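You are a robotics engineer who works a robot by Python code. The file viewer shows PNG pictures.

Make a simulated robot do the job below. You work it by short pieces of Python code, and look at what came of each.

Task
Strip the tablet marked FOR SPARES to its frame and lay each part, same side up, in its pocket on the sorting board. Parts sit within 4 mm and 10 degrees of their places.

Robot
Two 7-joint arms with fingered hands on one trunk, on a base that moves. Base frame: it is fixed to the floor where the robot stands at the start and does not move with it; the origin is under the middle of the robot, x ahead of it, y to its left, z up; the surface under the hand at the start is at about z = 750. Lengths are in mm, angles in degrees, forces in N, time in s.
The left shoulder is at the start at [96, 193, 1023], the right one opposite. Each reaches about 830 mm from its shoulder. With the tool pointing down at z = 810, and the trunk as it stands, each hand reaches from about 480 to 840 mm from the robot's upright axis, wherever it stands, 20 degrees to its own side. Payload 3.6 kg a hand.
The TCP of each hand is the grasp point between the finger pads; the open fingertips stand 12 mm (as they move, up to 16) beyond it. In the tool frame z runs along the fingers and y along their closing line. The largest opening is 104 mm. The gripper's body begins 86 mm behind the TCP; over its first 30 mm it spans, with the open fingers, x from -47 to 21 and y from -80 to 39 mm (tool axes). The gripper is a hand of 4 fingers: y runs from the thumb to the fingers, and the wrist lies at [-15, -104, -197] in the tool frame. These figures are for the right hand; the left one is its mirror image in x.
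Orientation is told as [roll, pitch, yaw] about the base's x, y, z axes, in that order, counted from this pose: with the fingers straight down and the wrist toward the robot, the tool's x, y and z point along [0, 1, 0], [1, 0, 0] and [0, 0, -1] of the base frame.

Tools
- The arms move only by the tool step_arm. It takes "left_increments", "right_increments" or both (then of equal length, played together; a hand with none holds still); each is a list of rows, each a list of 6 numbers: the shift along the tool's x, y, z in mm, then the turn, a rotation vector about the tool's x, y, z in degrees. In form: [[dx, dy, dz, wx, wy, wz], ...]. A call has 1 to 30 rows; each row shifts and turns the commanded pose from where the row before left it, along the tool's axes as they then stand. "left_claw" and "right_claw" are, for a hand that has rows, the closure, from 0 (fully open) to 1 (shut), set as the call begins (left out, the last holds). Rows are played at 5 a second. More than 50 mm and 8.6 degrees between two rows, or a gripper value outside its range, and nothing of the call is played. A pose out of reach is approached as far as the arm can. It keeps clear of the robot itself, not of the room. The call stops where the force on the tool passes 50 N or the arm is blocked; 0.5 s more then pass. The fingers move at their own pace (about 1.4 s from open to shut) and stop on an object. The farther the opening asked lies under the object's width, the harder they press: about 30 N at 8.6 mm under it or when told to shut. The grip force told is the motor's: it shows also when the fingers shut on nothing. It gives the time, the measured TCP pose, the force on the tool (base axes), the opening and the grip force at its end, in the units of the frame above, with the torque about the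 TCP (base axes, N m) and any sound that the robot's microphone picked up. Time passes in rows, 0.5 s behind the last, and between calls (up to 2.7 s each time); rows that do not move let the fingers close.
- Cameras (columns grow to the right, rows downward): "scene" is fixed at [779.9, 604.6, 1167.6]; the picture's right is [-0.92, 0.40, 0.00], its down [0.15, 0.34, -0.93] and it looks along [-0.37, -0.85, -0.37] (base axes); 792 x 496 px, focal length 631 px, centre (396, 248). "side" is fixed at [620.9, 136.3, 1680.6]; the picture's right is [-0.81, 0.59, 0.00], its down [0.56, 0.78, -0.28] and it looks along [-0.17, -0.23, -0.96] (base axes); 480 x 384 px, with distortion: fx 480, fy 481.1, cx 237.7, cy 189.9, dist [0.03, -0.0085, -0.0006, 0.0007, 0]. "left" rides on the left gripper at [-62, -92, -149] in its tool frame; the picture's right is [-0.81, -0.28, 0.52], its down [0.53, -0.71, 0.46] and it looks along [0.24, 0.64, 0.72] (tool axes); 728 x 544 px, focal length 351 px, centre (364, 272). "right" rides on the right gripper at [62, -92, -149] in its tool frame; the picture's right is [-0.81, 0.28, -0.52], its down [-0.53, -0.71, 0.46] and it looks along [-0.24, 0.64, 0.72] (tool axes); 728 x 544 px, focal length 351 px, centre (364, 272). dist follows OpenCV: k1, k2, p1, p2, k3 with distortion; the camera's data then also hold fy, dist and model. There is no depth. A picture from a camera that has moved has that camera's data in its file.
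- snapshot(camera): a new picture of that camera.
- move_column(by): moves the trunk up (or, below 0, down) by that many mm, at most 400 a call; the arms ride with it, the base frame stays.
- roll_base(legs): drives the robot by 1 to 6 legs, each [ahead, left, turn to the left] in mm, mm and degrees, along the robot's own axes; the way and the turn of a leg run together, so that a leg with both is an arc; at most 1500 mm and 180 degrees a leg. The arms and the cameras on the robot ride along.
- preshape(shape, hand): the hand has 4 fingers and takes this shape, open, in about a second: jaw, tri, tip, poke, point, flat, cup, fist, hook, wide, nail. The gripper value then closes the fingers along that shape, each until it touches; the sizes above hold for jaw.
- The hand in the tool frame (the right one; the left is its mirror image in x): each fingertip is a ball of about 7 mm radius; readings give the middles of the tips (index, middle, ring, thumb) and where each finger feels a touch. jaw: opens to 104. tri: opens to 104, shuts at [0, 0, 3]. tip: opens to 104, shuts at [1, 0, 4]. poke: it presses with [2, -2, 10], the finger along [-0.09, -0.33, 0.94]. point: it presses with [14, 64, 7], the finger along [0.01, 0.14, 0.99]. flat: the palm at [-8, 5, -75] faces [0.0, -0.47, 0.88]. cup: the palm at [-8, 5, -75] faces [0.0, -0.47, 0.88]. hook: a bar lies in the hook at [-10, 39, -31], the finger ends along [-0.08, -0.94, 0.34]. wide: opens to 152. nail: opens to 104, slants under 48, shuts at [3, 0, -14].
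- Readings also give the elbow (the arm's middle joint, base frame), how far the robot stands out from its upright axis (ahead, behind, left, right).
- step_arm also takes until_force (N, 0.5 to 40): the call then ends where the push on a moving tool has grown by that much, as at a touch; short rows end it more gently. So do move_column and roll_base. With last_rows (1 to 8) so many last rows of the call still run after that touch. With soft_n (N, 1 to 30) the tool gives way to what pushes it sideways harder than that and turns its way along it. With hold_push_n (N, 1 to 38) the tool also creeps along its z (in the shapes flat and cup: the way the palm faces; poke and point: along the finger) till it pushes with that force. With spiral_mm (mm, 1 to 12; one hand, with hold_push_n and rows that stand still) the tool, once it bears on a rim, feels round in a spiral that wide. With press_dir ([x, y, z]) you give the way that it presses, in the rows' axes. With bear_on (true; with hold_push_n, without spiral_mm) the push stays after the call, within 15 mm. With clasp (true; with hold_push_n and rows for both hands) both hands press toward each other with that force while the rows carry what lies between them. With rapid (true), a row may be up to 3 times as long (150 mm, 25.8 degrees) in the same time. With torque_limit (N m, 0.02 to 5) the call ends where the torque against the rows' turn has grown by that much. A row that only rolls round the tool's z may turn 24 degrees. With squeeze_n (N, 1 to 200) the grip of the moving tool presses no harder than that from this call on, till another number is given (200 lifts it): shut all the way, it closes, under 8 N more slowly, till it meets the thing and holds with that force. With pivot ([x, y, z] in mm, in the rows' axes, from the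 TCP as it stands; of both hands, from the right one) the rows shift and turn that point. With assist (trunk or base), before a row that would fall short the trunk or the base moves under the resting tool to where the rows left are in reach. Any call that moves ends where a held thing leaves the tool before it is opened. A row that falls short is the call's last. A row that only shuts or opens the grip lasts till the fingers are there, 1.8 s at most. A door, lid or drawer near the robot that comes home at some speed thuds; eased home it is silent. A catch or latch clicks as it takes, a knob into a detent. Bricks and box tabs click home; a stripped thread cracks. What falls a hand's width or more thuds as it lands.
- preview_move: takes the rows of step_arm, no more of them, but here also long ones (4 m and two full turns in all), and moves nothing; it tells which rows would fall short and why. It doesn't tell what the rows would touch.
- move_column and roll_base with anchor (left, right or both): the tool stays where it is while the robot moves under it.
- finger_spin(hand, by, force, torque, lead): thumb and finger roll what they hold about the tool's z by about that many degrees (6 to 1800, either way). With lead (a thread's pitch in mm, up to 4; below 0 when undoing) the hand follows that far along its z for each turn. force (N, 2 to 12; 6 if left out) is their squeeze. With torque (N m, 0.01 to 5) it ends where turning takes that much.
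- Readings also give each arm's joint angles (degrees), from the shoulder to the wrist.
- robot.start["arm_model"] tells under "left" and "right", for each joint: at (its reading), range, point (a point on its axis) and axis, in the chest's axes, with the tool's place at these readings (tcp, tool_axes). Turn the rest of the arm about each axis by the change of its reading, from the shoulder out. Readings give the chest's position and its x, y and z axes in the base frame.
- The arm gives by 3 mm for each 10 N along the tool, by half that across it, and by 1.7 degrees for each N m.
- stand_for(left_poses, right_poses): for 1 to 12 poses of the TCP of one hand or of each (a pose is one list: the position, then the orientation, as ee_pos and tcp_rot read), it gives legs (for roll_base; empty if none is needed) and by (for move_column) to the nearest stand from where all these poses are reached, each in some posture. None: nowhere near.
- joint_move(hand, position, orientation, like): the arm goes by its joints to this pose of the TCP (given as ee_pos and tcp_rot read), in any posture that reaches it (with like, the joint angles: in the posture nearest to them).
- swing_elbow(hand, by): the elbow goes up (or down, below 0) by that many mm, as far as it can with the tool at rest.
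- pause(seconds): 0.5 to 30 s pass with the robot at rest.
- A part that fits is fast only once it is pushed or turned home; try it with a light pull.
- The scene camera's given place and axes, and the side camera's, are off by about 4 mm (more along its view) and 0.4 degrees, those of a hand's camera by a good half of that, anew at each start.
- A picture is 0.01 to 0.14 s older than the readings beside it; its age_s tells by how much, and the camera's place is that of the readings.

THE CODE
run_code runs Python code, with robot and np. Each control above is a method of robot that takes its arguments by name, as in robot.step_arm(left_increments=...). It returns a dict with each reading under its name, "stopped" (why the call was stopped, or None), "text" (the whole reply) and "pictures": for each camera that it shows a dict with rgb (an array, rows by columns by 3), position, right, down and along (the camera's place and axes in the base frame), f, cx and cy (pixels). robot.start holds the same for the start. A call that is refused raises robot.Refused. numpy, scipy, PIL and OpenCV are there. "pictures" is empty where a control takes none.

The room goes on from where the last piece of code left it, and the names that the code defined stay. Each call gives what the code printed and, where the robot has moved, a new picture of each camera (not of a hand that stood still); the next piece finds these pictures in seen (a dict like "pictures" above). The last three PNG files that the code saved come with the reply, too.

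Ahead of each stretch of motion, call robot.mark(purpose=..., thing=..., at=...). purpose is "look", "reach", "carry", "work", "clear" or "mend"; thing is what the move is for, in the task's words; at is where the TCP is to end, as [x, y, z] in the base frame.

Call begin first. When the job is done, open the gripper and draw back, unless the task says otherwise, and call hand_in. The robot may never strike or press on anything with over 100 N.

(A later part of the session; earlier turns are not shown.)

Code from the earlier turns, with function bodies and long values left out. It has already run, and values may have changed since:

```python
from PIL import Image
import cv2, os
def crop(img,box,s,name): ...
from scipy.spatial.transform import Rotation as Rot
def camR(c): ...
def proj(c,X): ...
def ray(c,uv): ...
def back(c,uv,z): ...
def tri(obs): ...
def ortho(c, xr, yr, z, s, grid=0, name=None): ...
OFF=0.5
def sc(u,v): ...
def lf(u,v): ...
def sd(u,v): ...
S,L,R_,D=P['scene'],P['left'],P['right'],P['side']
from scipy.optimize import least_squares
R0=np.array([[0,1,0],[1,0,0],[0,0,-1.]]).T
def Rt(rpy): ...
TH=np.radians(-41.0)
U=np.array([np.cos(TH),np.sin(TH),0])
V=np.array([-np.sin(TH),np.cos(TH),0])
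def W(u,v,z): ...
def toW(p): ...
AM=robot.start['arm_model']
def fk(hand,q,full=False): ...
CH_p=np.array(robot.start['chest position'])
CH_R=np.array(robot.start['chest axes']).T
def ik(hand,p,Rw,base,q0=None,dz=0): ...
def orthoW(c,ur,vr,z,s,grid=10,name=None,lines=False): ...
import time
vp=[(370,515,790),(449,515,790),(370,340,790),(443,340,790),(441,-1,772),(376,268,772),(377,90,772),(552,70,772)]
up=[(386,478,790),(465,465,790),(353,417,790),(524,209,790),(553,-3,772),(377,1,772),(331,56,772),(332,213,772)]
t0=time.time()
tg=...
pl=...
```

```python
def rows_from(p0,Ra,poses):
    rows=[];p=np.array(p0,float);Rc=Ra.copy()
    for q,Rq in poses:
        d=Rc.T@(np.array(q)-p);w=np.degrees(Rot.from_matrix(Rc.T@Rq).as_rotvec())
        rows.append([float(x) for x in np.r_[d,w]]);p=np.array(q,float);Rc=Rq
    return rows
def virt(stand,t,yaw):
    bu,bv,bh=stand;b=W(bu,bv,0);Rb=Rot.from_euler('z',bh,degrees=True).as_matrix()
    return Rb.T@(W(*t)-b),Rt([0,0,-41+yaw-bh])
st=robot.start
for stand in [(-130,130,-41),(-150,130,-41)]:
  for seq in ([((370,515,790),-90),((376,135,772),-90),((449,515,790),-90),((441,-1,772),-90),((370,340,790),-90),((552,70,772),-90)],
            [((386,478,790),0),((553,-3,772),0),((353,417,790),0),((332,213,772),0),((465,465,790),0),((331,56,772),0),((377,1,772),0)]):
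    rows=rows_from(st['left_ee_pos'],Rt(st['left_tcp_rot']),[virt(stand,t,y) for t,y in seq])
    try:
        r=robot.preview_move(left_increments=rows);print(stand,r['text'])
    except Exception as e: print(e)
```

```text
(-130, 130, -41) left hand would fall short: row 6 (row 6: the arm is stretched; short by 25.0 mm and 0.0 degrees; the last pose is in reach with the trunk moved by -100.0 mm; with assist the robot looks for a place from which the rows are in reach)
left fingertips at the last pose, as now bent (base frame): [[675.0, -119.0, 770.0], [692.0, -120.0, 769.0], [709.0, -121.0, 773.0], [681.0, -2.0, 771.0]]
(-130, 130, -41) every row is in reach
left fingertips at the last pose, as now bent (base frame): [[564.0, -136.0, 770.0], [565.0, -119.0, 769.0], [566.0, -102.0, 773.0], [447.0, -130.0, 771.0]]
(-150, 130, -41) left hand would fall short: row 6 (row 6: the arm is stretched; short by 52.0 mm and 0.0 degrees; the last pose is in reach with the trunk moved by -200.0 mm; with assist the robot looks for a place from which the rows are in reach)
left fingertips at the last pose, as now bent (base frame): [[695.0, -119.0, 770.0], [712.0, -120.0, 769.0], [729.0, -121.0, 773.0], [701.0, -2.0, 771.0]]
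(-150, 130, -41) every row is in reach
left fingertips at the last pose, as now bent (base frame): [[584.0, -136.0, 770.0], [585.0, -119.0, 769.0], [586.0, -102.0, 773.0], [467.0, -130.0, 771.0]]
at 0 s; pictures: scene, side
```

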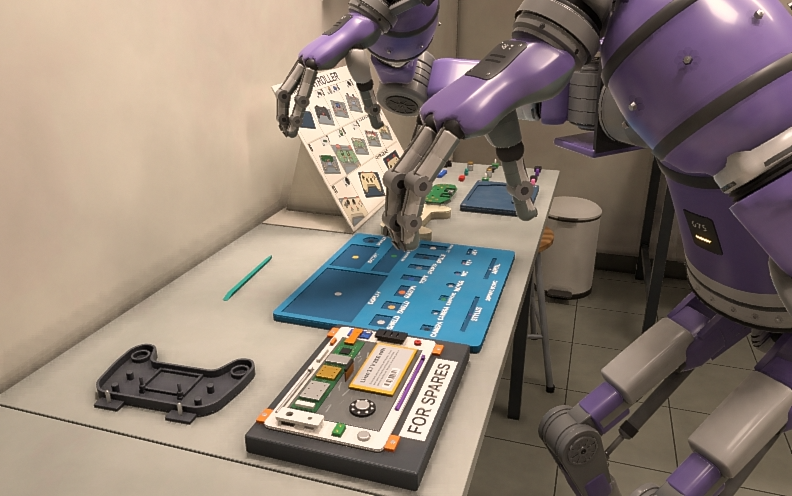

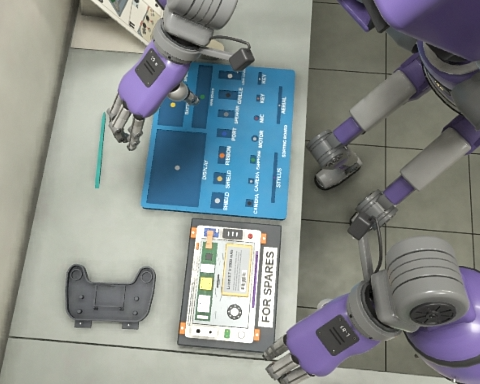

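```python
for stand in [(-120,90,-41),(-110,100,-41),(-125,115,-46)]:
  for seq in ([((370,515,790),-90),((376,135,772),-90),((449,515,790),-90),((441,-1,772),-90),((370,340,790),-90),((552,70,772),-90),((552,70,820),-90)],
            [((386,478,790),0),((553,-3,772),0),((553,-3,820),0),((353,417,790),0),((353,417,840),0),((332,213,820),0),((332,213,772),0),((465,465,790),0),((331,56,772),0),((377,1,772),0)]):
    rows=rows_from(st['left_ee_pos'],Rt(st['left_tcp_rot']),[virt(stand,t,y) for t,y in seq])
    try:
        r=robot.preview_move(left_increments=rows);print(stand,r['text'].split('\n')[0])
    except Exception as e: print(e)
  b=W(stand[0],stand[1],0)
  for t,y in [((332,213,772),0),((332,213,830),0),((353,417,840),0),((552,70,772),-90),((449,515,790),-90)]:
    q,e,m=ik('left',W(*t),Rt([0,0,-41+y]),(b[0],b[1],stand[2]));print(t,y,q.round(),round(e),round(m))
```

```text
(-120, 90, -41) every row is in reach
(-120, 90, -41) every row is in reach
(332, 213, 772) 0 [114.  53. -90. 139.  41. -88.  88.] 0 5
(332, 213, 830) 0 [116.  52. -77. 141.  52. -95.  83.] 0 3
(353, 417, 840) 0 [ 87.  89. -47. 129.  67. -65.  45.] 0 15
(552, 70, 772) -90 [119.  -5. -62.  12.  97. -79. -78.] 1 10
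(449, 515, 790) -90 [ 119.   49.  -79.   30.  118. -100. -106.] 0 15
(-110, 100, -41) every row is in reach
(-110, 100, -41) every row is in reach
(332, 213, 772) 0 [120.  51. -96. 141.  42. -88.  93.] 0 3
(332, 213, 830) 0 [118.  50. -80. 142.  52. -96.  87.] 0 2
(353, 417, 840) 0 [ 83.  89. -43. 132.  66. -66.  47.] 0 12
(552, 70, 772) -90 [116.   1. -67.  28.  99. -76. -69.] 0 24
(449, 515, 790) -90 [ 118.   54.  -79.   42.  120.  -97. -101.] 0 18
(-125, 115, -46) every row is in reach
(-125, 115, -46) every row is in reach
(332, 213, 772) 0 [119.  54. -94. 141.  42. -89.  94.] 0 3
(332, 213, 830) 0 [121.  54. -83. 142.  53. -95.  90.] 0 2
(353, 417, 840) 0 [ 58. 101. -24. 133.  67. -56.  54.] 0 11
(552, 70, 772) -90 [116.   5. -64.  29.  97. -76. -68.] 0 27
(449, 515, 790) -90 [116.  60. -76.  45. 120. -96. -99.] 0 19
at 0 s; pictures: scene, side
```

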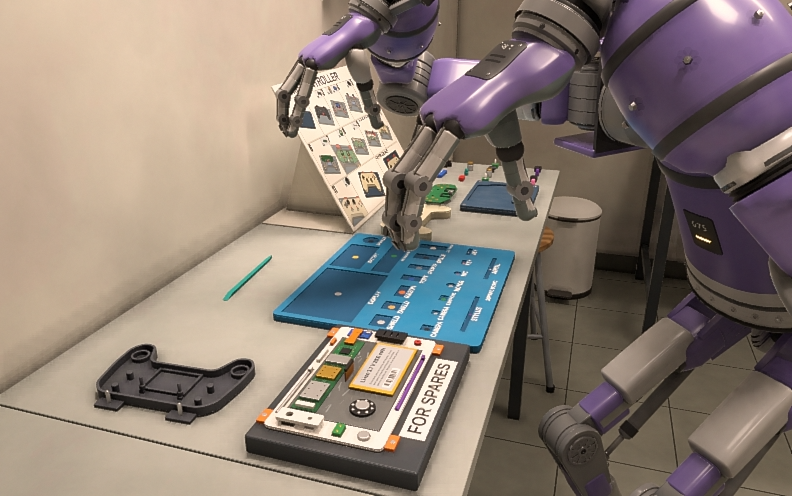

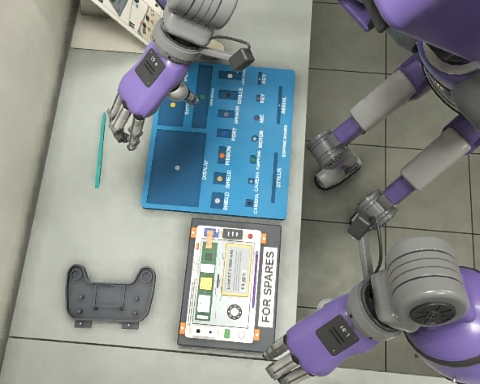

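```python
LOG=[dict(tag='start',st=robot.start,pics=dict(robot.start['pictures']))]
robot.mark(purpose='reach',thing='tablet marked FOR SPARES',at=[float(x) for x in W(430,295,1001)])
r=robot.roll_base(legs=[[-80,141,-42]])
print(r['text']); print(r['pictures'].keys())
last=r
```

```text
t: 2.4
left_ee_pos: [516.9, -62.6, 1002.4]
left_tcp_rot: [0.0, 0.0, -41.5]
left_ft_force: [0.2, 0.9, 1.0]
left_ft_torque: [-0.02, 0.01, -0.04]
left_width: 103.3
left_finger_force: 0.0
left_shape: jaw
left_fingertips: [[-6.7, 58.7, 2.8], [10.6, 58.8, 3.9], [28.5, 60.1, 0.1], [-0.7, -59.7, 1.8]]
left_joint angles: [114.2, 40.8, -36.7, 110.5, 59.6, -114.2, 45.7]
left_elbow: [489.3, 215.9, 995.2]
right_ee_pos: [260.8, -332.5, 1008.7]
right_tcp_rot: [-0.1, 0.0, -41.5]
right_ft_force: [-0.4, -0.2, -0.1]
right_ft_torque: [-0.01, -0.03, 0.03]
right_width: 103.5
right_finger_force: 0.0
right_shape: jaw
right_fingertips: [[5.1, 57.9, 2.7], [-10.8, 59.2, 4.1], [-27.8, 58.8, 0.2], [0.5, -59.8, 2.2]]
right_joint angles: [123.5, 45.2, -48.7, 112.7, -112.2, 108.8, -126.4]
right_elbow: [-40.9, -359.2, 1027.3]
trunk travel left (down, up): [-250.0, 286.0]
robot x, y, heading: [-23.0, 155.2, -41.6]
stands out: [625.0, 292.0, 461.0, 476.0]
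chest position: [38.3, 102.5, 1034.0]
chest axes: [[0.6005, -0.5303, -0.5985], [0.662, 0.7495, 0.0003], [0.4484, -0.3964, 0.8011]]
dict_keys([])
at 2 s; pictures: scene, right, left, side
```

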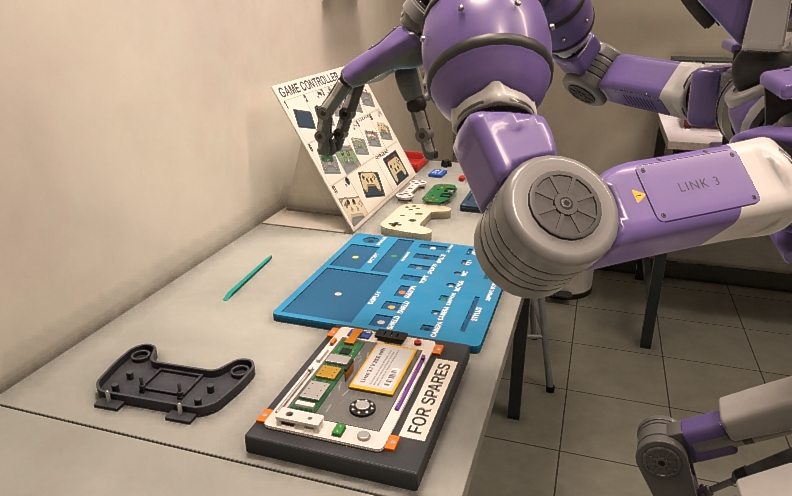

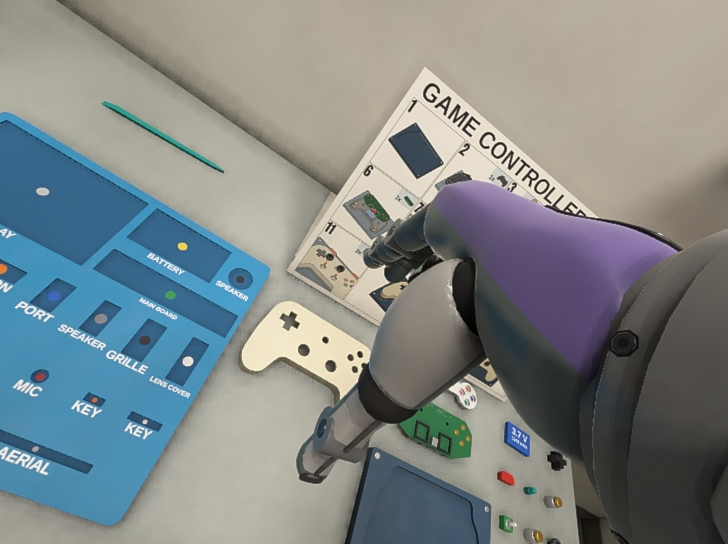

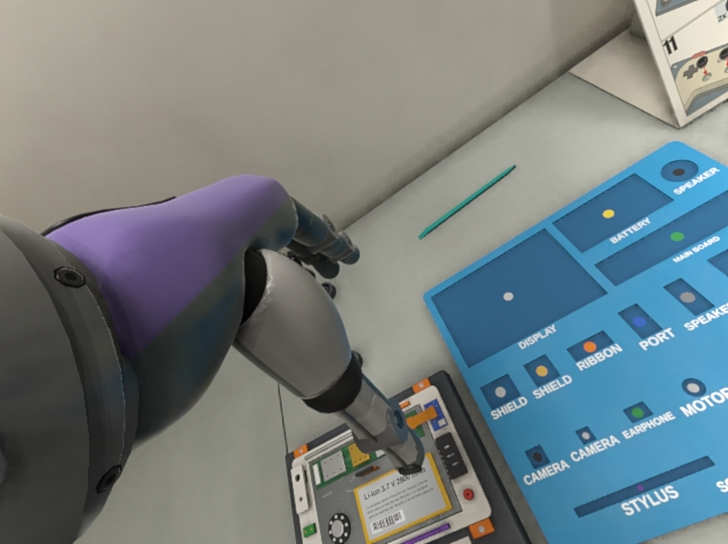

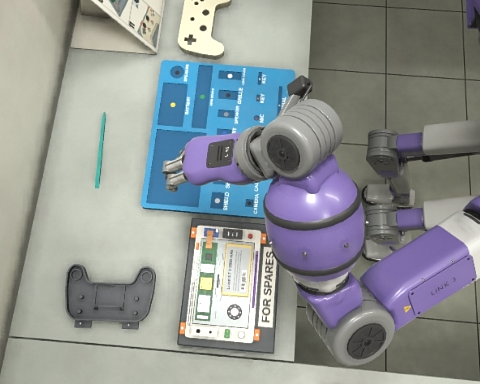

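```python
LOG.append(dict(tag='stand',st=last,pics=dict(seen)))
orthoW(seen['left'],(290,600),(-50,310),771,3.4,20,'a.png');
orthoW(seen['right'],(290,600),(-50,310),771,3.4,20,'b.png');
orthoW(seen['left'],(325,495),(310,545),786,5.5,10,'c.png');
```

```text
at 2 s; pictures: a.png, b.png, c.png
```

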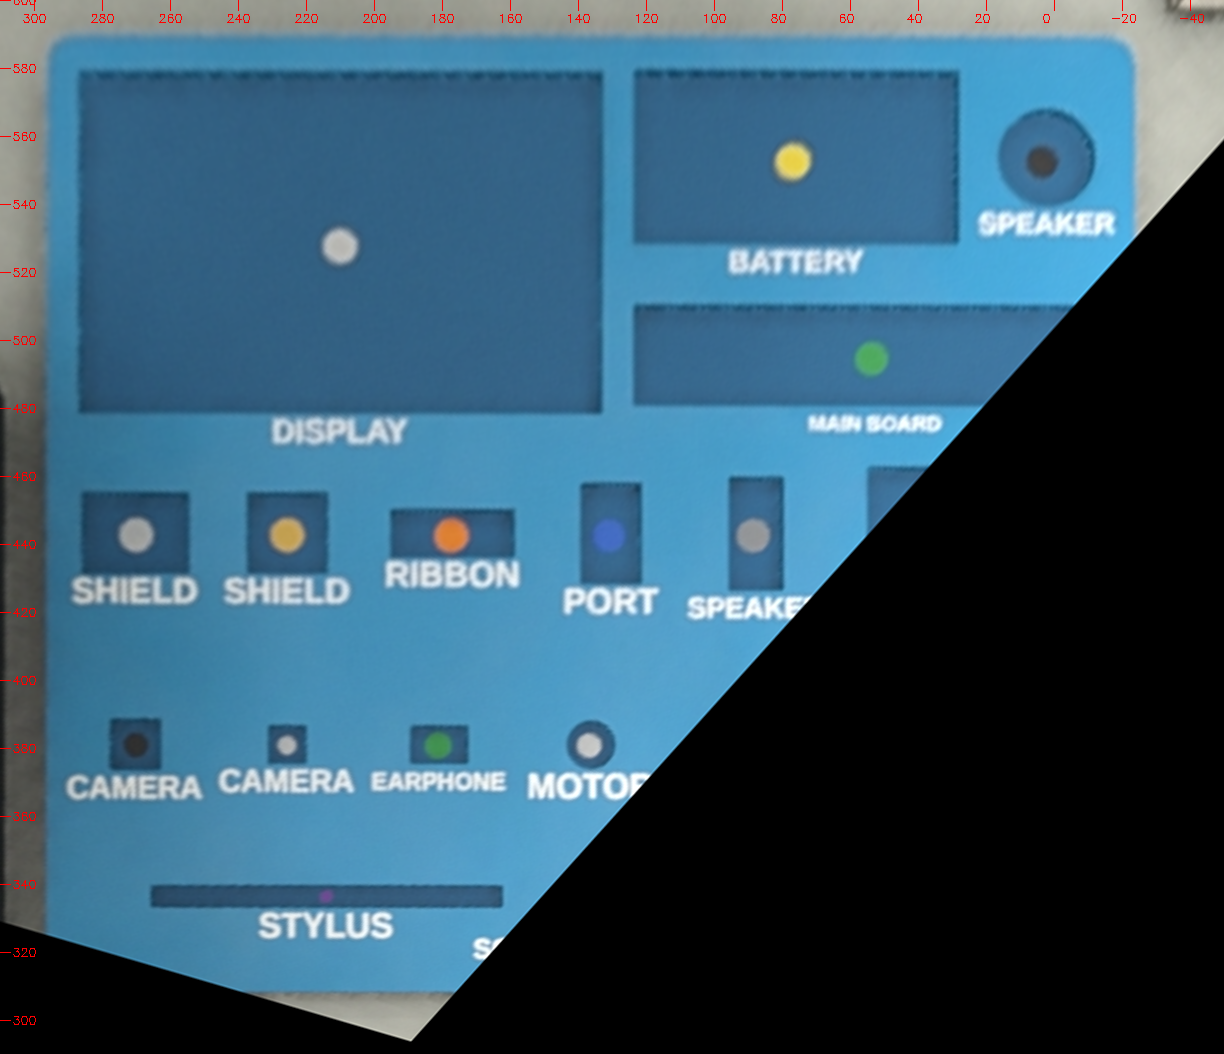

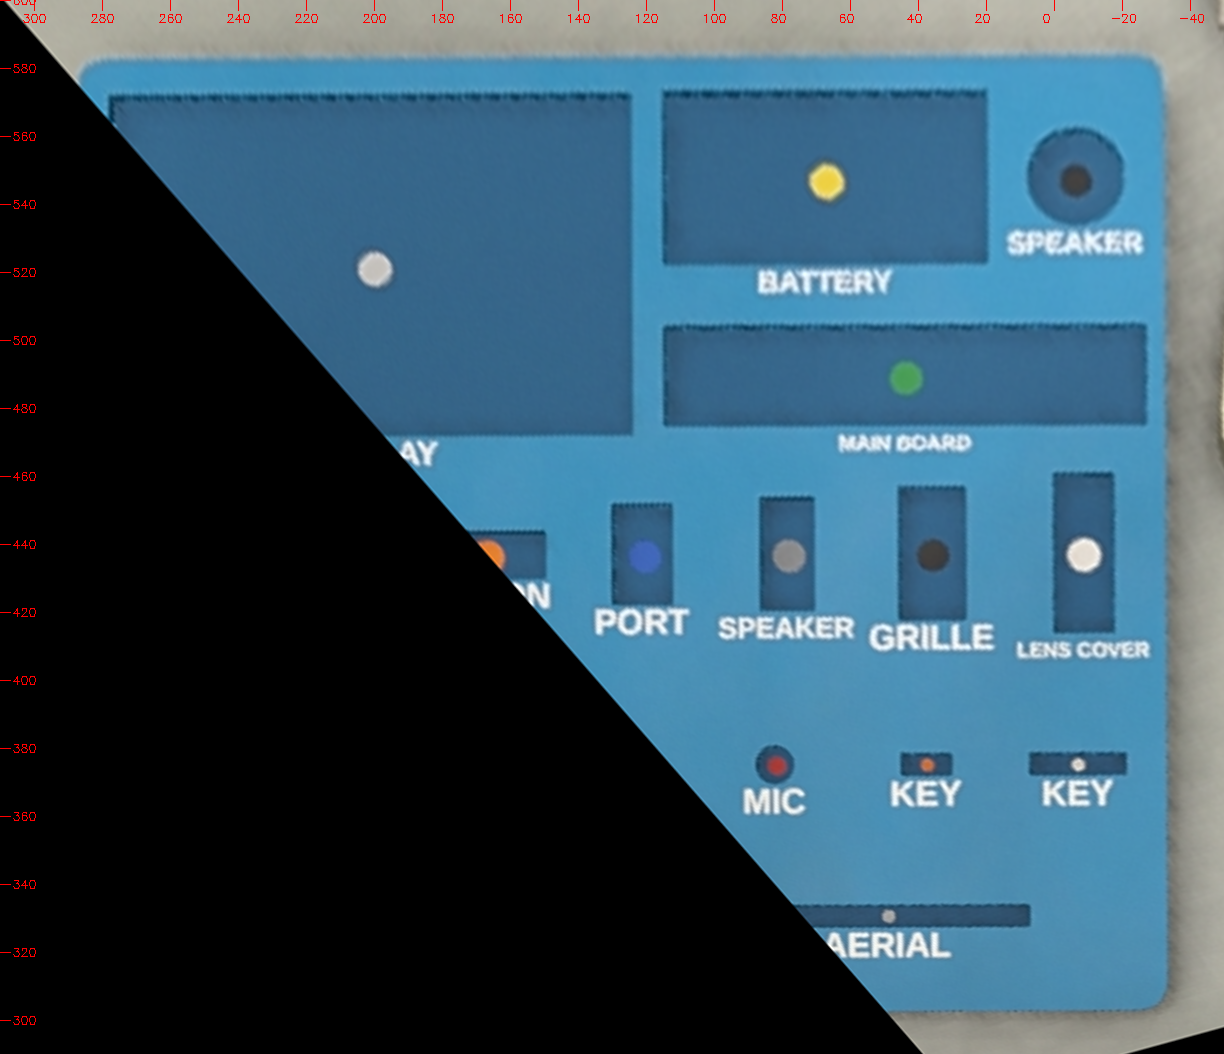

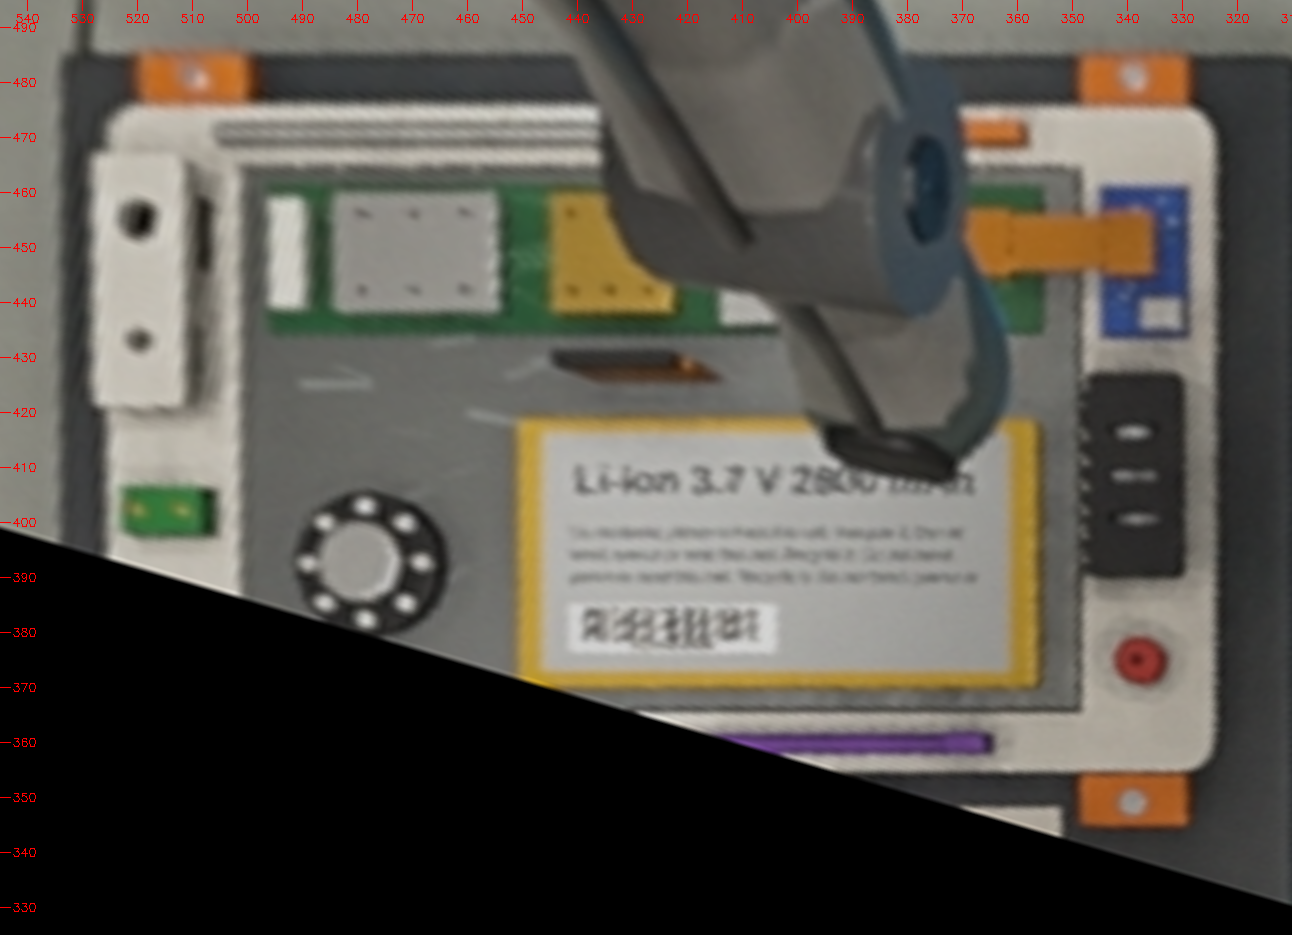

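```python
for e in LOG:
    for h in ('left','right'):
        c=e['pics'][h];s=e['st'];Rr=Rt(s[h+'_tcp_rot'])
        print(h,(Rr.T@(c['position']-np.array(s[h+'_ee_pos']))).round(2),(camR(c)@Rr).round(4).tolist())
# landmarks: (u,v,z), radius
LM=dict(display=((524,206,769),5),battery=((550,72,769),5),spk=((550,-2,769),4.5),main=((492,49,769),5),
 sh1=((440,266,769),5),sh2=((440,221,769),5),ribbon=((440,173,769),5),port=((440,126,769),5),spkbox=((440,84,769),5),grille=((440,41,769),4.7),lens=((440,-3,769),5),
 cam1=((378,266,769),3.7),cam2=((378,221,769),2.7),ear=((378,177,769),3.7),motor=((378,132,769),3.7),mic=((378,87,769),2.7),key2=((378,42,769),2),key1=((378,-2,769),2),
 aerial=((333,54,769),2),
 c1=((344,512,786),2.2),c2=((477,512,786),2.2),c3=((344,341,786),2.2),c4=((477,341,786),2.2))
def patch(c,ctr,half,s):
    return orthoW(c,(ctr[0]-half,ctr[0]+half),(ctr[1]-half,ctr[1]+half),ctr[2],s,0)
def find_dot(c,ctr,rad,search=8,s=6):
    half=search+rad+3
    uv=proj(c,W(*ctr));Hh,Ww=c['rgb'].shape[:2]
    if (W(*ctr)-c['position'])@c['along']<0 or not(5<uv[0]<Ww-5 and 5<uv[1]<Hh-5): return None
    im=patch(c,ctr,half,s).astype(np.float32);n=im.shape[0]
    k=int((rad+2.2)*s);yy,xx=np.mgrid[-k:k+1,-k:k+1];rr=np.hypot(xx,yy)/s
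    inn=(rr<rad*.85).astype(np.float32);out=((rr>rad+.3)&(rr<rad+1.6)).astype(np.float32)
    inn/=inn.sum();out/=out.sum()
    f=im[...,0]-im[...,2] if ctr[2]<780 else im[...,2]-0.3*im[...,0]
    sc_=cv2.filter2D(f,-1,inn-out)
    m=int((rad+3)*s);sub=sc_[m:n-m,m:n-m];i,j=np.unravel_index(sub.argmax(),sub.shape);i+=m;j+=m
    best=sub.max()
    w=np.clip(sc_[i-int(1.5*s):i+int(1.5*s)+1,j-int(1.5*s):j+int(1.5*s)+1]-.7*best,0,None)
    g=np.arange(w.shape[0])-int(1.5*s);ii=i+(w.sum(1)@g)/w.sum();jj=j+(w.sum(0)@g)/w.sum()
    p=(ctr[0]+half-(ii+.5)/s,ctr[1]+half-(jj+.5)/s,ctr[2])
    vis=cv2.resize(im.astype(np.uint8),(90,90));cv2.drawMarker(vis,(int(jj*90/n),int(ii*90/n)),(255,0,255),0,7,1)
    return proj(c,W(*p)),p,best,vis
def detect(views,lm,search=8,name='a.png'):
    out={};sheet=np.zeros((100*len(views),90*len(lm),3),np.uint8)
    for a,(vn,c) in enumerate(views.items()):
        for b,(k,(ctr,rad)) in enumerate(lm.items()):
            r=find_dot(c,ctr,rad,search)
            if r is None: continue
            out[vn,k]=r[:3];sheet[a*100:a*100+90,b*90:b*90+90]=r[3]
            cv2.putText(sheet,f'{k} {int(r[2])}',(b*90,a*100+98),0,.35,(255,255,255),1)
    h=len(lm)//2+len(lm)%2
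    two=np.zeros((sheet.shape[0]*2,90*h,3),np.uint8);two[:sheet.shape[0]]=sheet[:,:90*h];two[sheet.shape[0]:,:sheet.shape[1]-90*h]=sheet[:,90*h:]
    Image.fromarray(two).save(name);return out
VIEWS={'left0':LOG[0]['pics']['left'],'left1':LOG[1]['pics']['left'],'right0':LOG[0]['pics']['right'],'right1':LOG[1]['pics']['right'],'side0':LOG[0]['pics']['side'],'side1':LOG[1]['pics']['side'],'scene1':LOG[1]['pics']['scene']}
det=detect(VIEWS,LM,9)
```

```text
left [ -63.1  -93.2 -149.9] [[-0.8096, -0.2745, 0.5188], [0.5332, -0.7134, 0.4547], [0.2453, 0.6447, 0.724]]
right [  63.3  -91.6 -148.9] [[-0.811, 0.2749, -0.5165], [-0.5323, -0.7132, 0.4562], [-0.2429, 0.6448, 0.7247]]
left [ -61.22  -91.24 -147.7 ] [[-0.8101, -0.2748, 0.5179], [0.5327, -0.7139, 0.4545], [0.2448, 0.6441, 0.7247]]
right [  61.54  -92.99 -148.61] [[-0.8112, 0.2754, -0.5159], [-0.5322, -0.7133, 0.456], [-0.2424, 0.6445, 0.7252]]
at 2 s; pictures: a.png
```

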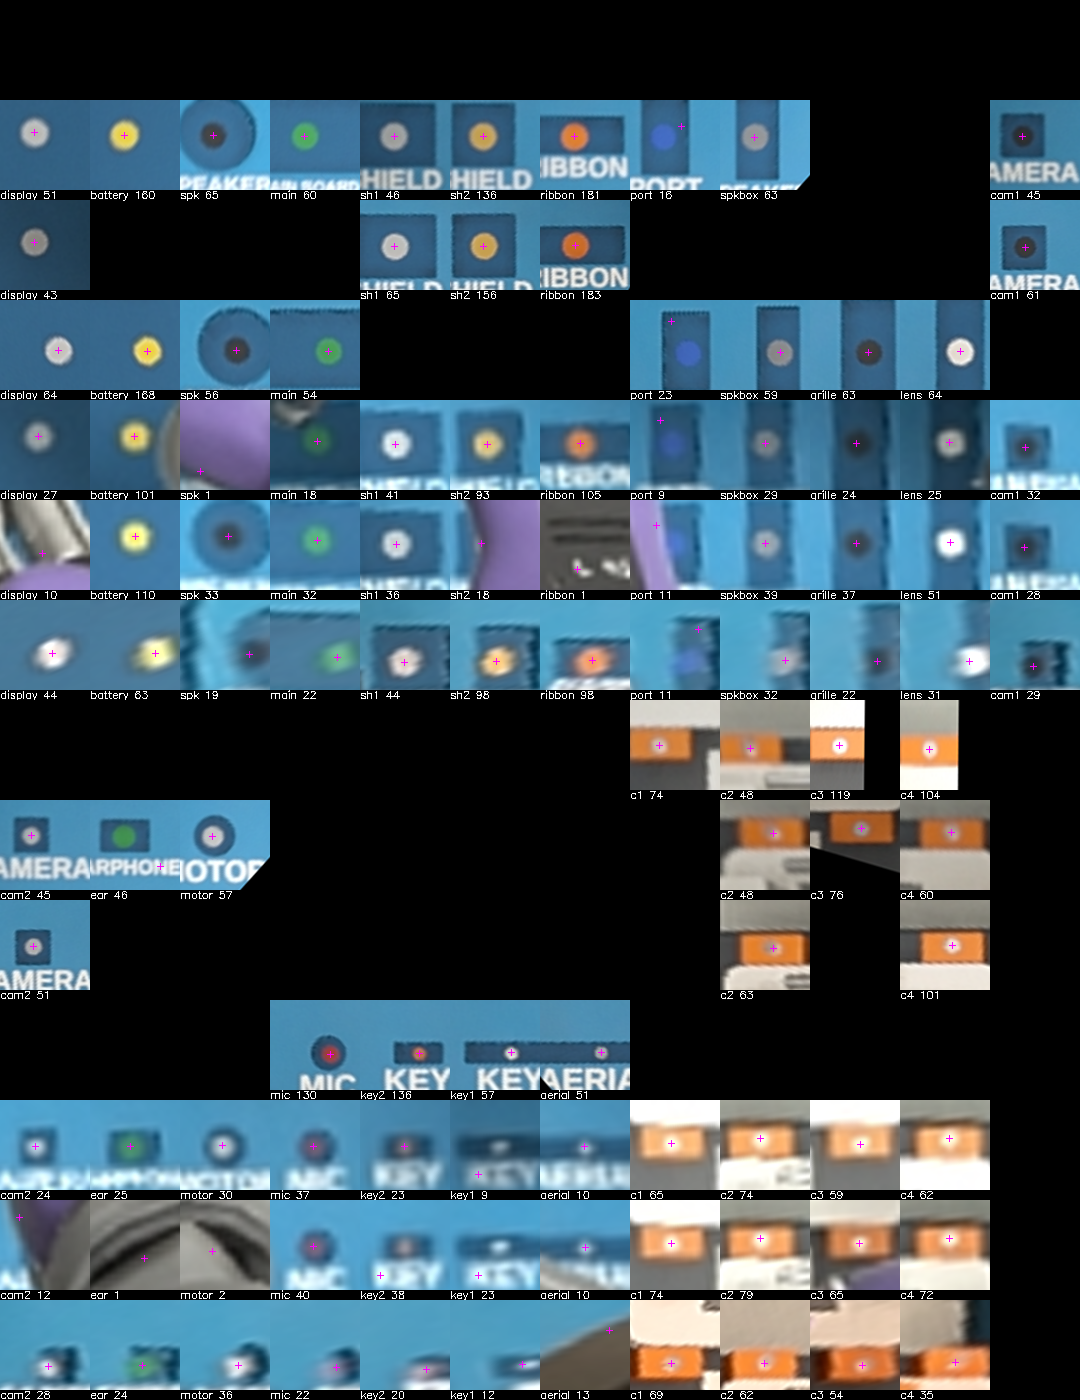

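```python
bad={('left1','port'),('left1','ear'),('right1','port'),('side0','spk'),('side0','port'),('side0','key1'),('side0','main'),('scene1','port'),('scene1','aerial'),('scene1','spk'),('scene1','key1'),('scene1','key2'),('scene1','mic')}
bad|={('side1',k) for k in 'display sh2 ribbon port cam2 ear motor key2 key1 aerial'.split()}
OBS={k:v[0] for k,v in det.items() if k not in bad}
def corr(c,x,n=None):
    # x: shift (camera axes) and rotvec (deg, camera axes); n: per-view noise in base axes
    Rc=camR(c);d=dict(c)
    pos=c['position']+Rc.T@x[:3];Rn=Rot.from_rotvec(np.radians(x[3:6])).as_matrix()@Rc
    if n is not None:
        pos=pos+n[:3];Rn=Rn@Rot.from_rotvec(np.radians(n[3:6])).as_matrix()
    d['position']=pos;d['right'],d['down'],d['along']=Rn;return d
CN=['left','right','side','scene']
def camof(vn): return next(k for k in CN if vn.startswith(k))
GROUP=lambda k:'c' if k in('c1','c2','c3','c4') else ('b' if k in BOARD else k)
BOARD=[k for k in LM if k not in('c1','c2','c3','c4')]
def BA(verbose=True,extra=None):
    global CAL,NOISE,PT
    lms=sorted({k for v,k in OBS});gs=sorted({GROUP(k) for k in lms})
    vs=[v for v in VIEWS if camof(v) in('left','right') and any(a==v for a,b in OBS)]
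    byv={v:[k for a,k in OBS if a==v] for v in VIEWS};byv={v:k for v,k in byv.items() if k}
    n0=24;n1=n0+6*len(vs);n2=n1+2*len(lms)
    x0=np.zeros(n2+len(gs))
    for i,k in enumerate(lms):
        x0[n1+2*i:n1+2*i+2]=LM[k][0][:2];x0[n2+gs.index(GROUP(k))]=LM[k][0][2]
    def unpack(x):
        cal={k:x[6*i:6*i+6] for i,k in enumerate(CN)};no={v:x[n0+6*i:n0+6*i+6] for i,v in enumerate(vs)}
        pt={k:np.array([*x[n1+2*i:n1+2*i+2],x[n2+gs.index(GROUP(k))]]) for i,k in enumerate(lms)}
        return cal,no,pt
    def f(x,show=False):
        cal,no,pt=unpack(x);res=[]
        for v,ks in byv.items():
            c=corr(VIEWS[v],cal[camof(v)],no.get(v))
            e=proj(c,np.array([W(*pt[k]) for k in ks]))-np.array([OBS[v,k] for k in ks])
            if show: print(v,len(ks),'rms',np.sqrt((e**2).mean()).round(2),'worst',ks[np.abs(e).max(1).argmax()],np.abs(e).max().round(2),no.get(v,np.zeros(0)).round(2))
            res.append(e.ravel()/(0.3 if camof(v)=='scene' else 0.2))
        for k in CN:
            sg=np.array([2,2,2.5,.2,.2,.2]) if k in('left','right') else np.array([3.5,3.5,6,.35,.35,.35])
            res.append(cal[k]/sg)
        for v in vs: res.append(no[v]/np.array([.5,.5,.5,.04,.04,.04]))
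        if extra: res.append(extra(cal,no,pt))
        return np.concatenate(res)
    r=least_squares(f,x0,loss='soft_l1',f_scale=2.5)
    CAL,NOISE,PT=unpack(r.x);f(r.x,verbose)
    cov=np.linalg.inv(r.jac.T@r.jac);sd=np.sqrt(np.diag(cov));c2,n2_,p2=unpack(sd)
    if verbose:
        for k in CN: print(k,CAL[k].round(2),c2[k].round(2))
        for k in lms: print(k,PT[k].round(1),p2[k].round(1))
    for k in lms: LM[k]=(tuple(PT[k]),LM[k][1])
    return r
BA();
```

```text
left0 4 rms 0.07 worst c3 0.13 [ 0.23  0.38 -0.31 -0.01  0.01  0.  ]
left1 14 rms 0.07 worst c3 0.22 [-0.71 -0.02  0.28  0.   -0.02 -0.01]
right0 8 rms 0.03 worst c4 0.08 [-0.4  -0.83 -0.02  0.03 -0.02  0.01]
right1 11 rms 0.04 worst lens 0.11 [ 0.83  0.27  0.06 -0.01  0.03 -0.01]
side0 19 rms 0.08 worst c2 0.17 []
side1 13 rms 0.05 worst c2 0.17 []
scene1 17 rms 0.13 worst lens 0.32 []
left [ 2.16  2.49 -4.08  0.13  0.02  0.07] [1.23 1.21 1.54 0.11 0.11 0.1 ]
right [ 0.63  0.45 -1.21  0.09 -0.03 -0.14] [1.41 1.23 1.62 0.12 0.14 0.1 ]
side [ 0.83  2.33 -1.25  0.04 -0.    0.03] [2.4  2.22 2.94 0.13 0.14 0.12]
scene [-2.4   1.42 -8.15  0.51  0.31  0.03] [1.98 2.11 3.4  0.07 0.11 0.11]
aerial [330.5  51.7 758.5] [1.3 1.1 2.5]
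battery [554.   69.9 758.5] [2.1 1.3 2.5]
c1 [342.7 516.4 775.5] [1.3 1.6 2.4]
c2 [478.5 516.4 775.5] [1.8 1.7 2.4]
c3 [342.9 340.4 775.5] [1.2 1.  2.4]
c4 [478.8 340.6 775.5] [1.7 1.2 2.4]
cam1 [376.  269.5 758.5] [1.3 0.9 2.5]
cam2 [376.1 223.5 758.5] [1.3 0.9 2.5]
display [527.9 207.7 758.5] [1.9 1.1 2.5]
ear [376.4 177.8 758.5] [1.4 1.  2.5]
grille [440.3  37.9 758.5] [1.7 1.2 2.5]
key1 [376.5  -6.1 758.5] [1.4 1.3 2.5]
key2 [376.4  39.8 758.5] [1.4 1.2 2.5]
lens [440.3  -8.  758.5] [1.7 1.4 2.5]
main [494.1  45.9 758.5] [1.9 1.3 2.5]
mic [376.3  85.6 758.5] [1.4 1.1 2.5]
motor [376.3 131.7 758.5] [1.4 1.  2.5]
ribbon [440.1 173.7 758.5] [1.6 1.  2.5]
sh1 [439.9 269.6 758.5] [1.6 1.  2.5]
sh2 [440.  223.6 758.5] [1.6 1.  2.5]
spk [554.1  -5.9 758.5] [2.1 1.5 2.5]
spkbox [440.2  81.7 758.5] [1.6 1.1 2.5]
at 2 s; pictures: none, as the robot has not moved
```

```python
def CV(vn): return corr(VIEWS[vn],CAL[camof(vn)],NOISE.get(vn))
for vn,n in (('left0','a.png'),('right0','b.png'),('scene1','c.png')):
    orthoW(CV(vn),(335,485),(315,540),774,5.8,10,n,True)
for vn in VIEWS: print(vn,toW(CV(vn)['position']).round())
```

```text
left0 [ 255.  394. 1152.]
left1 [ 334.  230. 1151.]
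right0 [ 409.  202. 1159.]
right1 [ 322.  -17. 1158.]
side0 [ 378.  513. 1681.]
side1 [ 378.  513. 1681.]
scene1 [ 192.  976. 1169.]
at 2 s; pictures: a.png, b.png, c.png
```

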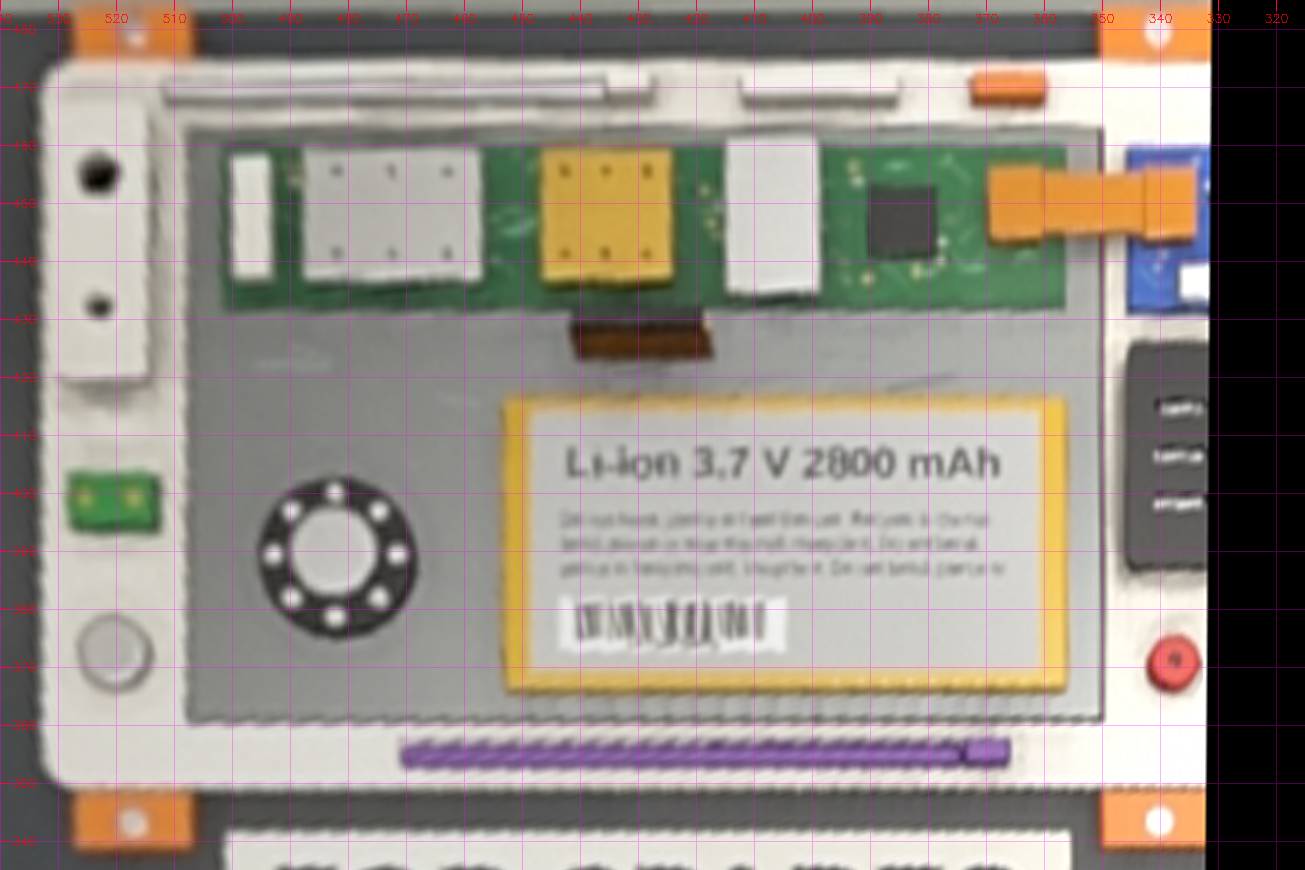

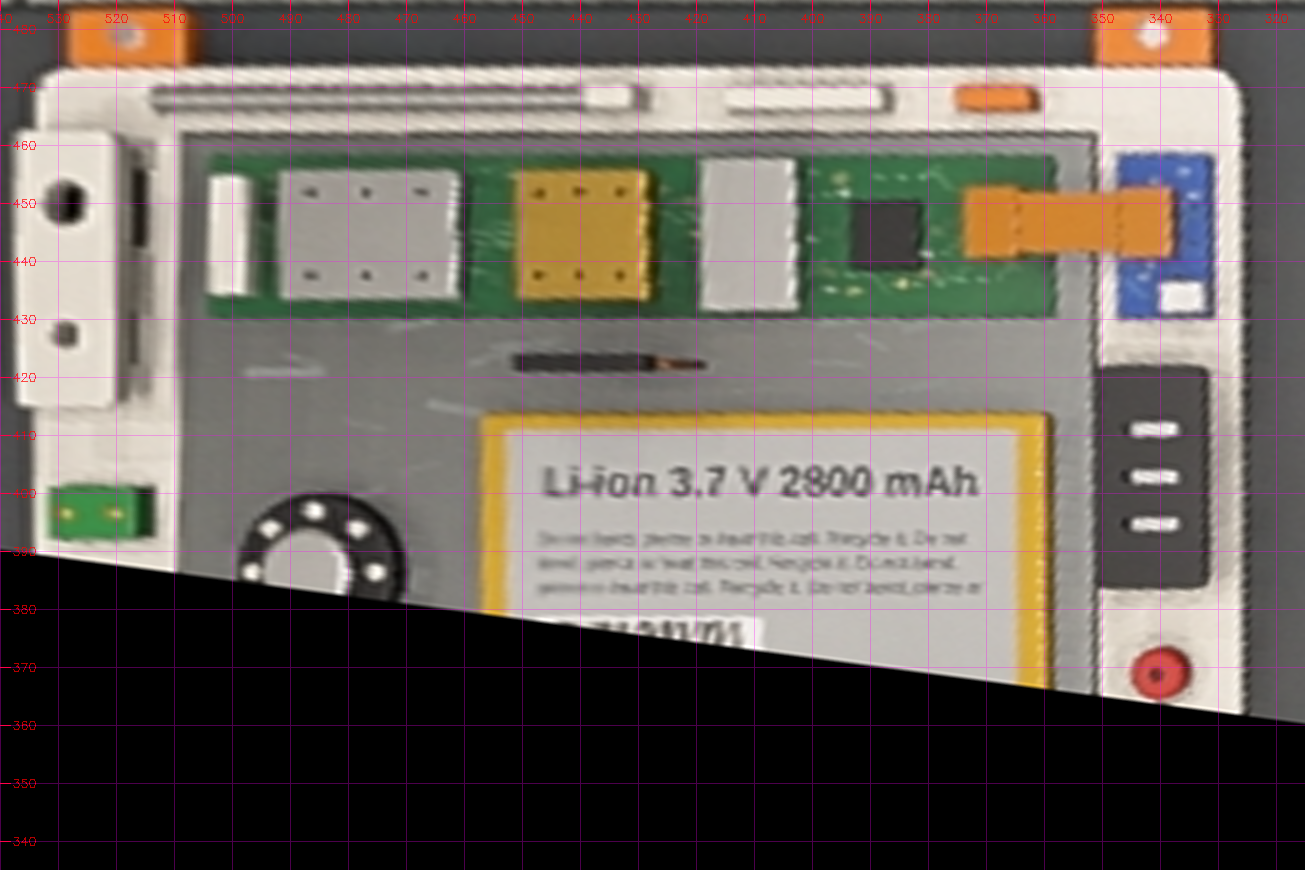

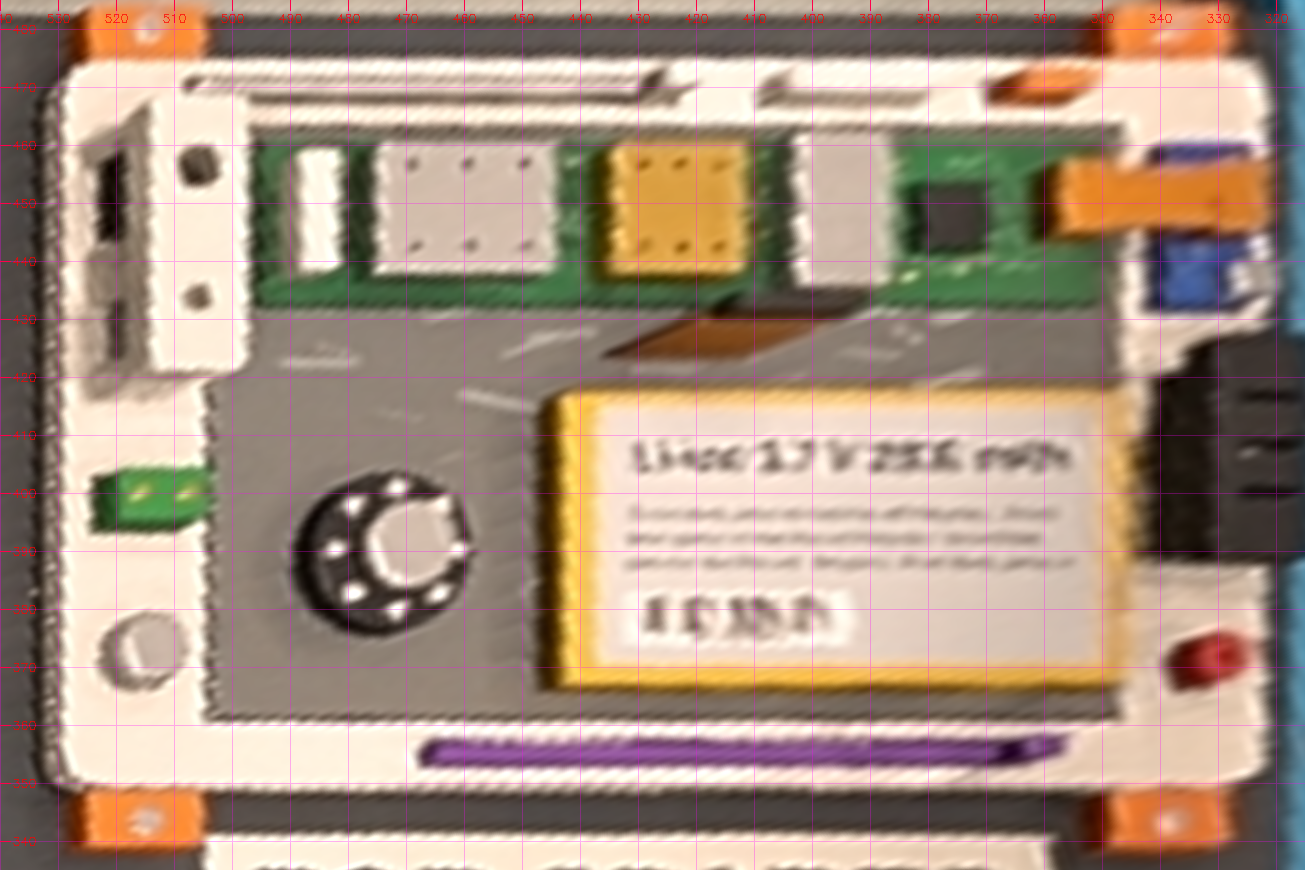

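```python
robot.mark(purpose='reach',thing='lens cover',at=[float(x) for x in W(438,519,790)])
r=robot.preshape(shape='nail',hand='left');last=r
print(r['text'])
```

```text
t: 3.3
left_ee_pos: [517.0, -62.2, 1002.3]
left_tcp_rot: [0.0, 0.0, -41.5]
left_ft_force: [0.1, -0.7, 0.2]
left_ft_torque: [-0.03, 0.0, -0.02]
left_width: 103.6
left_finger_force: 0.2
left_shape: nail
left_fingertips: [[-0.1, 58.0, 2.9], [8.7, -3.6, -43.5], [24.8, -6.7, -50.8], [-0.7, -59.7, 1.8]]
left_joint angles: [114.2, 40.9, -36.7, 110.5, 59.6, -114.2, 45.7]
left_elbow: [489.3, 215.9, 995.2]
right_ee_pos: [260.8, -332.0, 1008.9]
right_tcp_rot: [-0.1, 0.0, -41.5]
right_ft_force: [0.3, -0.5, 1.1]
right_ft_torque: [0.0, -0.01, 0.02]
right_width: 103.5
right_finger_force: 0.0
right_shape: jaw
right_fingertips: [[5.1, 57.9, 2.7], [-10.8, 59.2, 4.1], [-27.8, 58.8, 0.2], [0.5, -59.8, 2.2]]
right_joint angles: [123.5, 45.2, -48.7, 112.7, -112.2, 108.8, -126.4]
right_elbow: [-40.9, -359.2, 1027.3]
trunk travel left (down, up): [-250.0, 286.0]
robot x, y, heading: [-23.0, 155.4, -41.6]
stands out: [616.0, 292.0, 462.0, 476.0]
chest position: [38.4, 103.0, 1034.0]
chest axes: [[0.6003, -0.5306, -0.5984], [0.6623, 0.7492, 0.0], [0.4483, -0.3963, 0.8012]]
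at 3 s; pictures: scene, side
```

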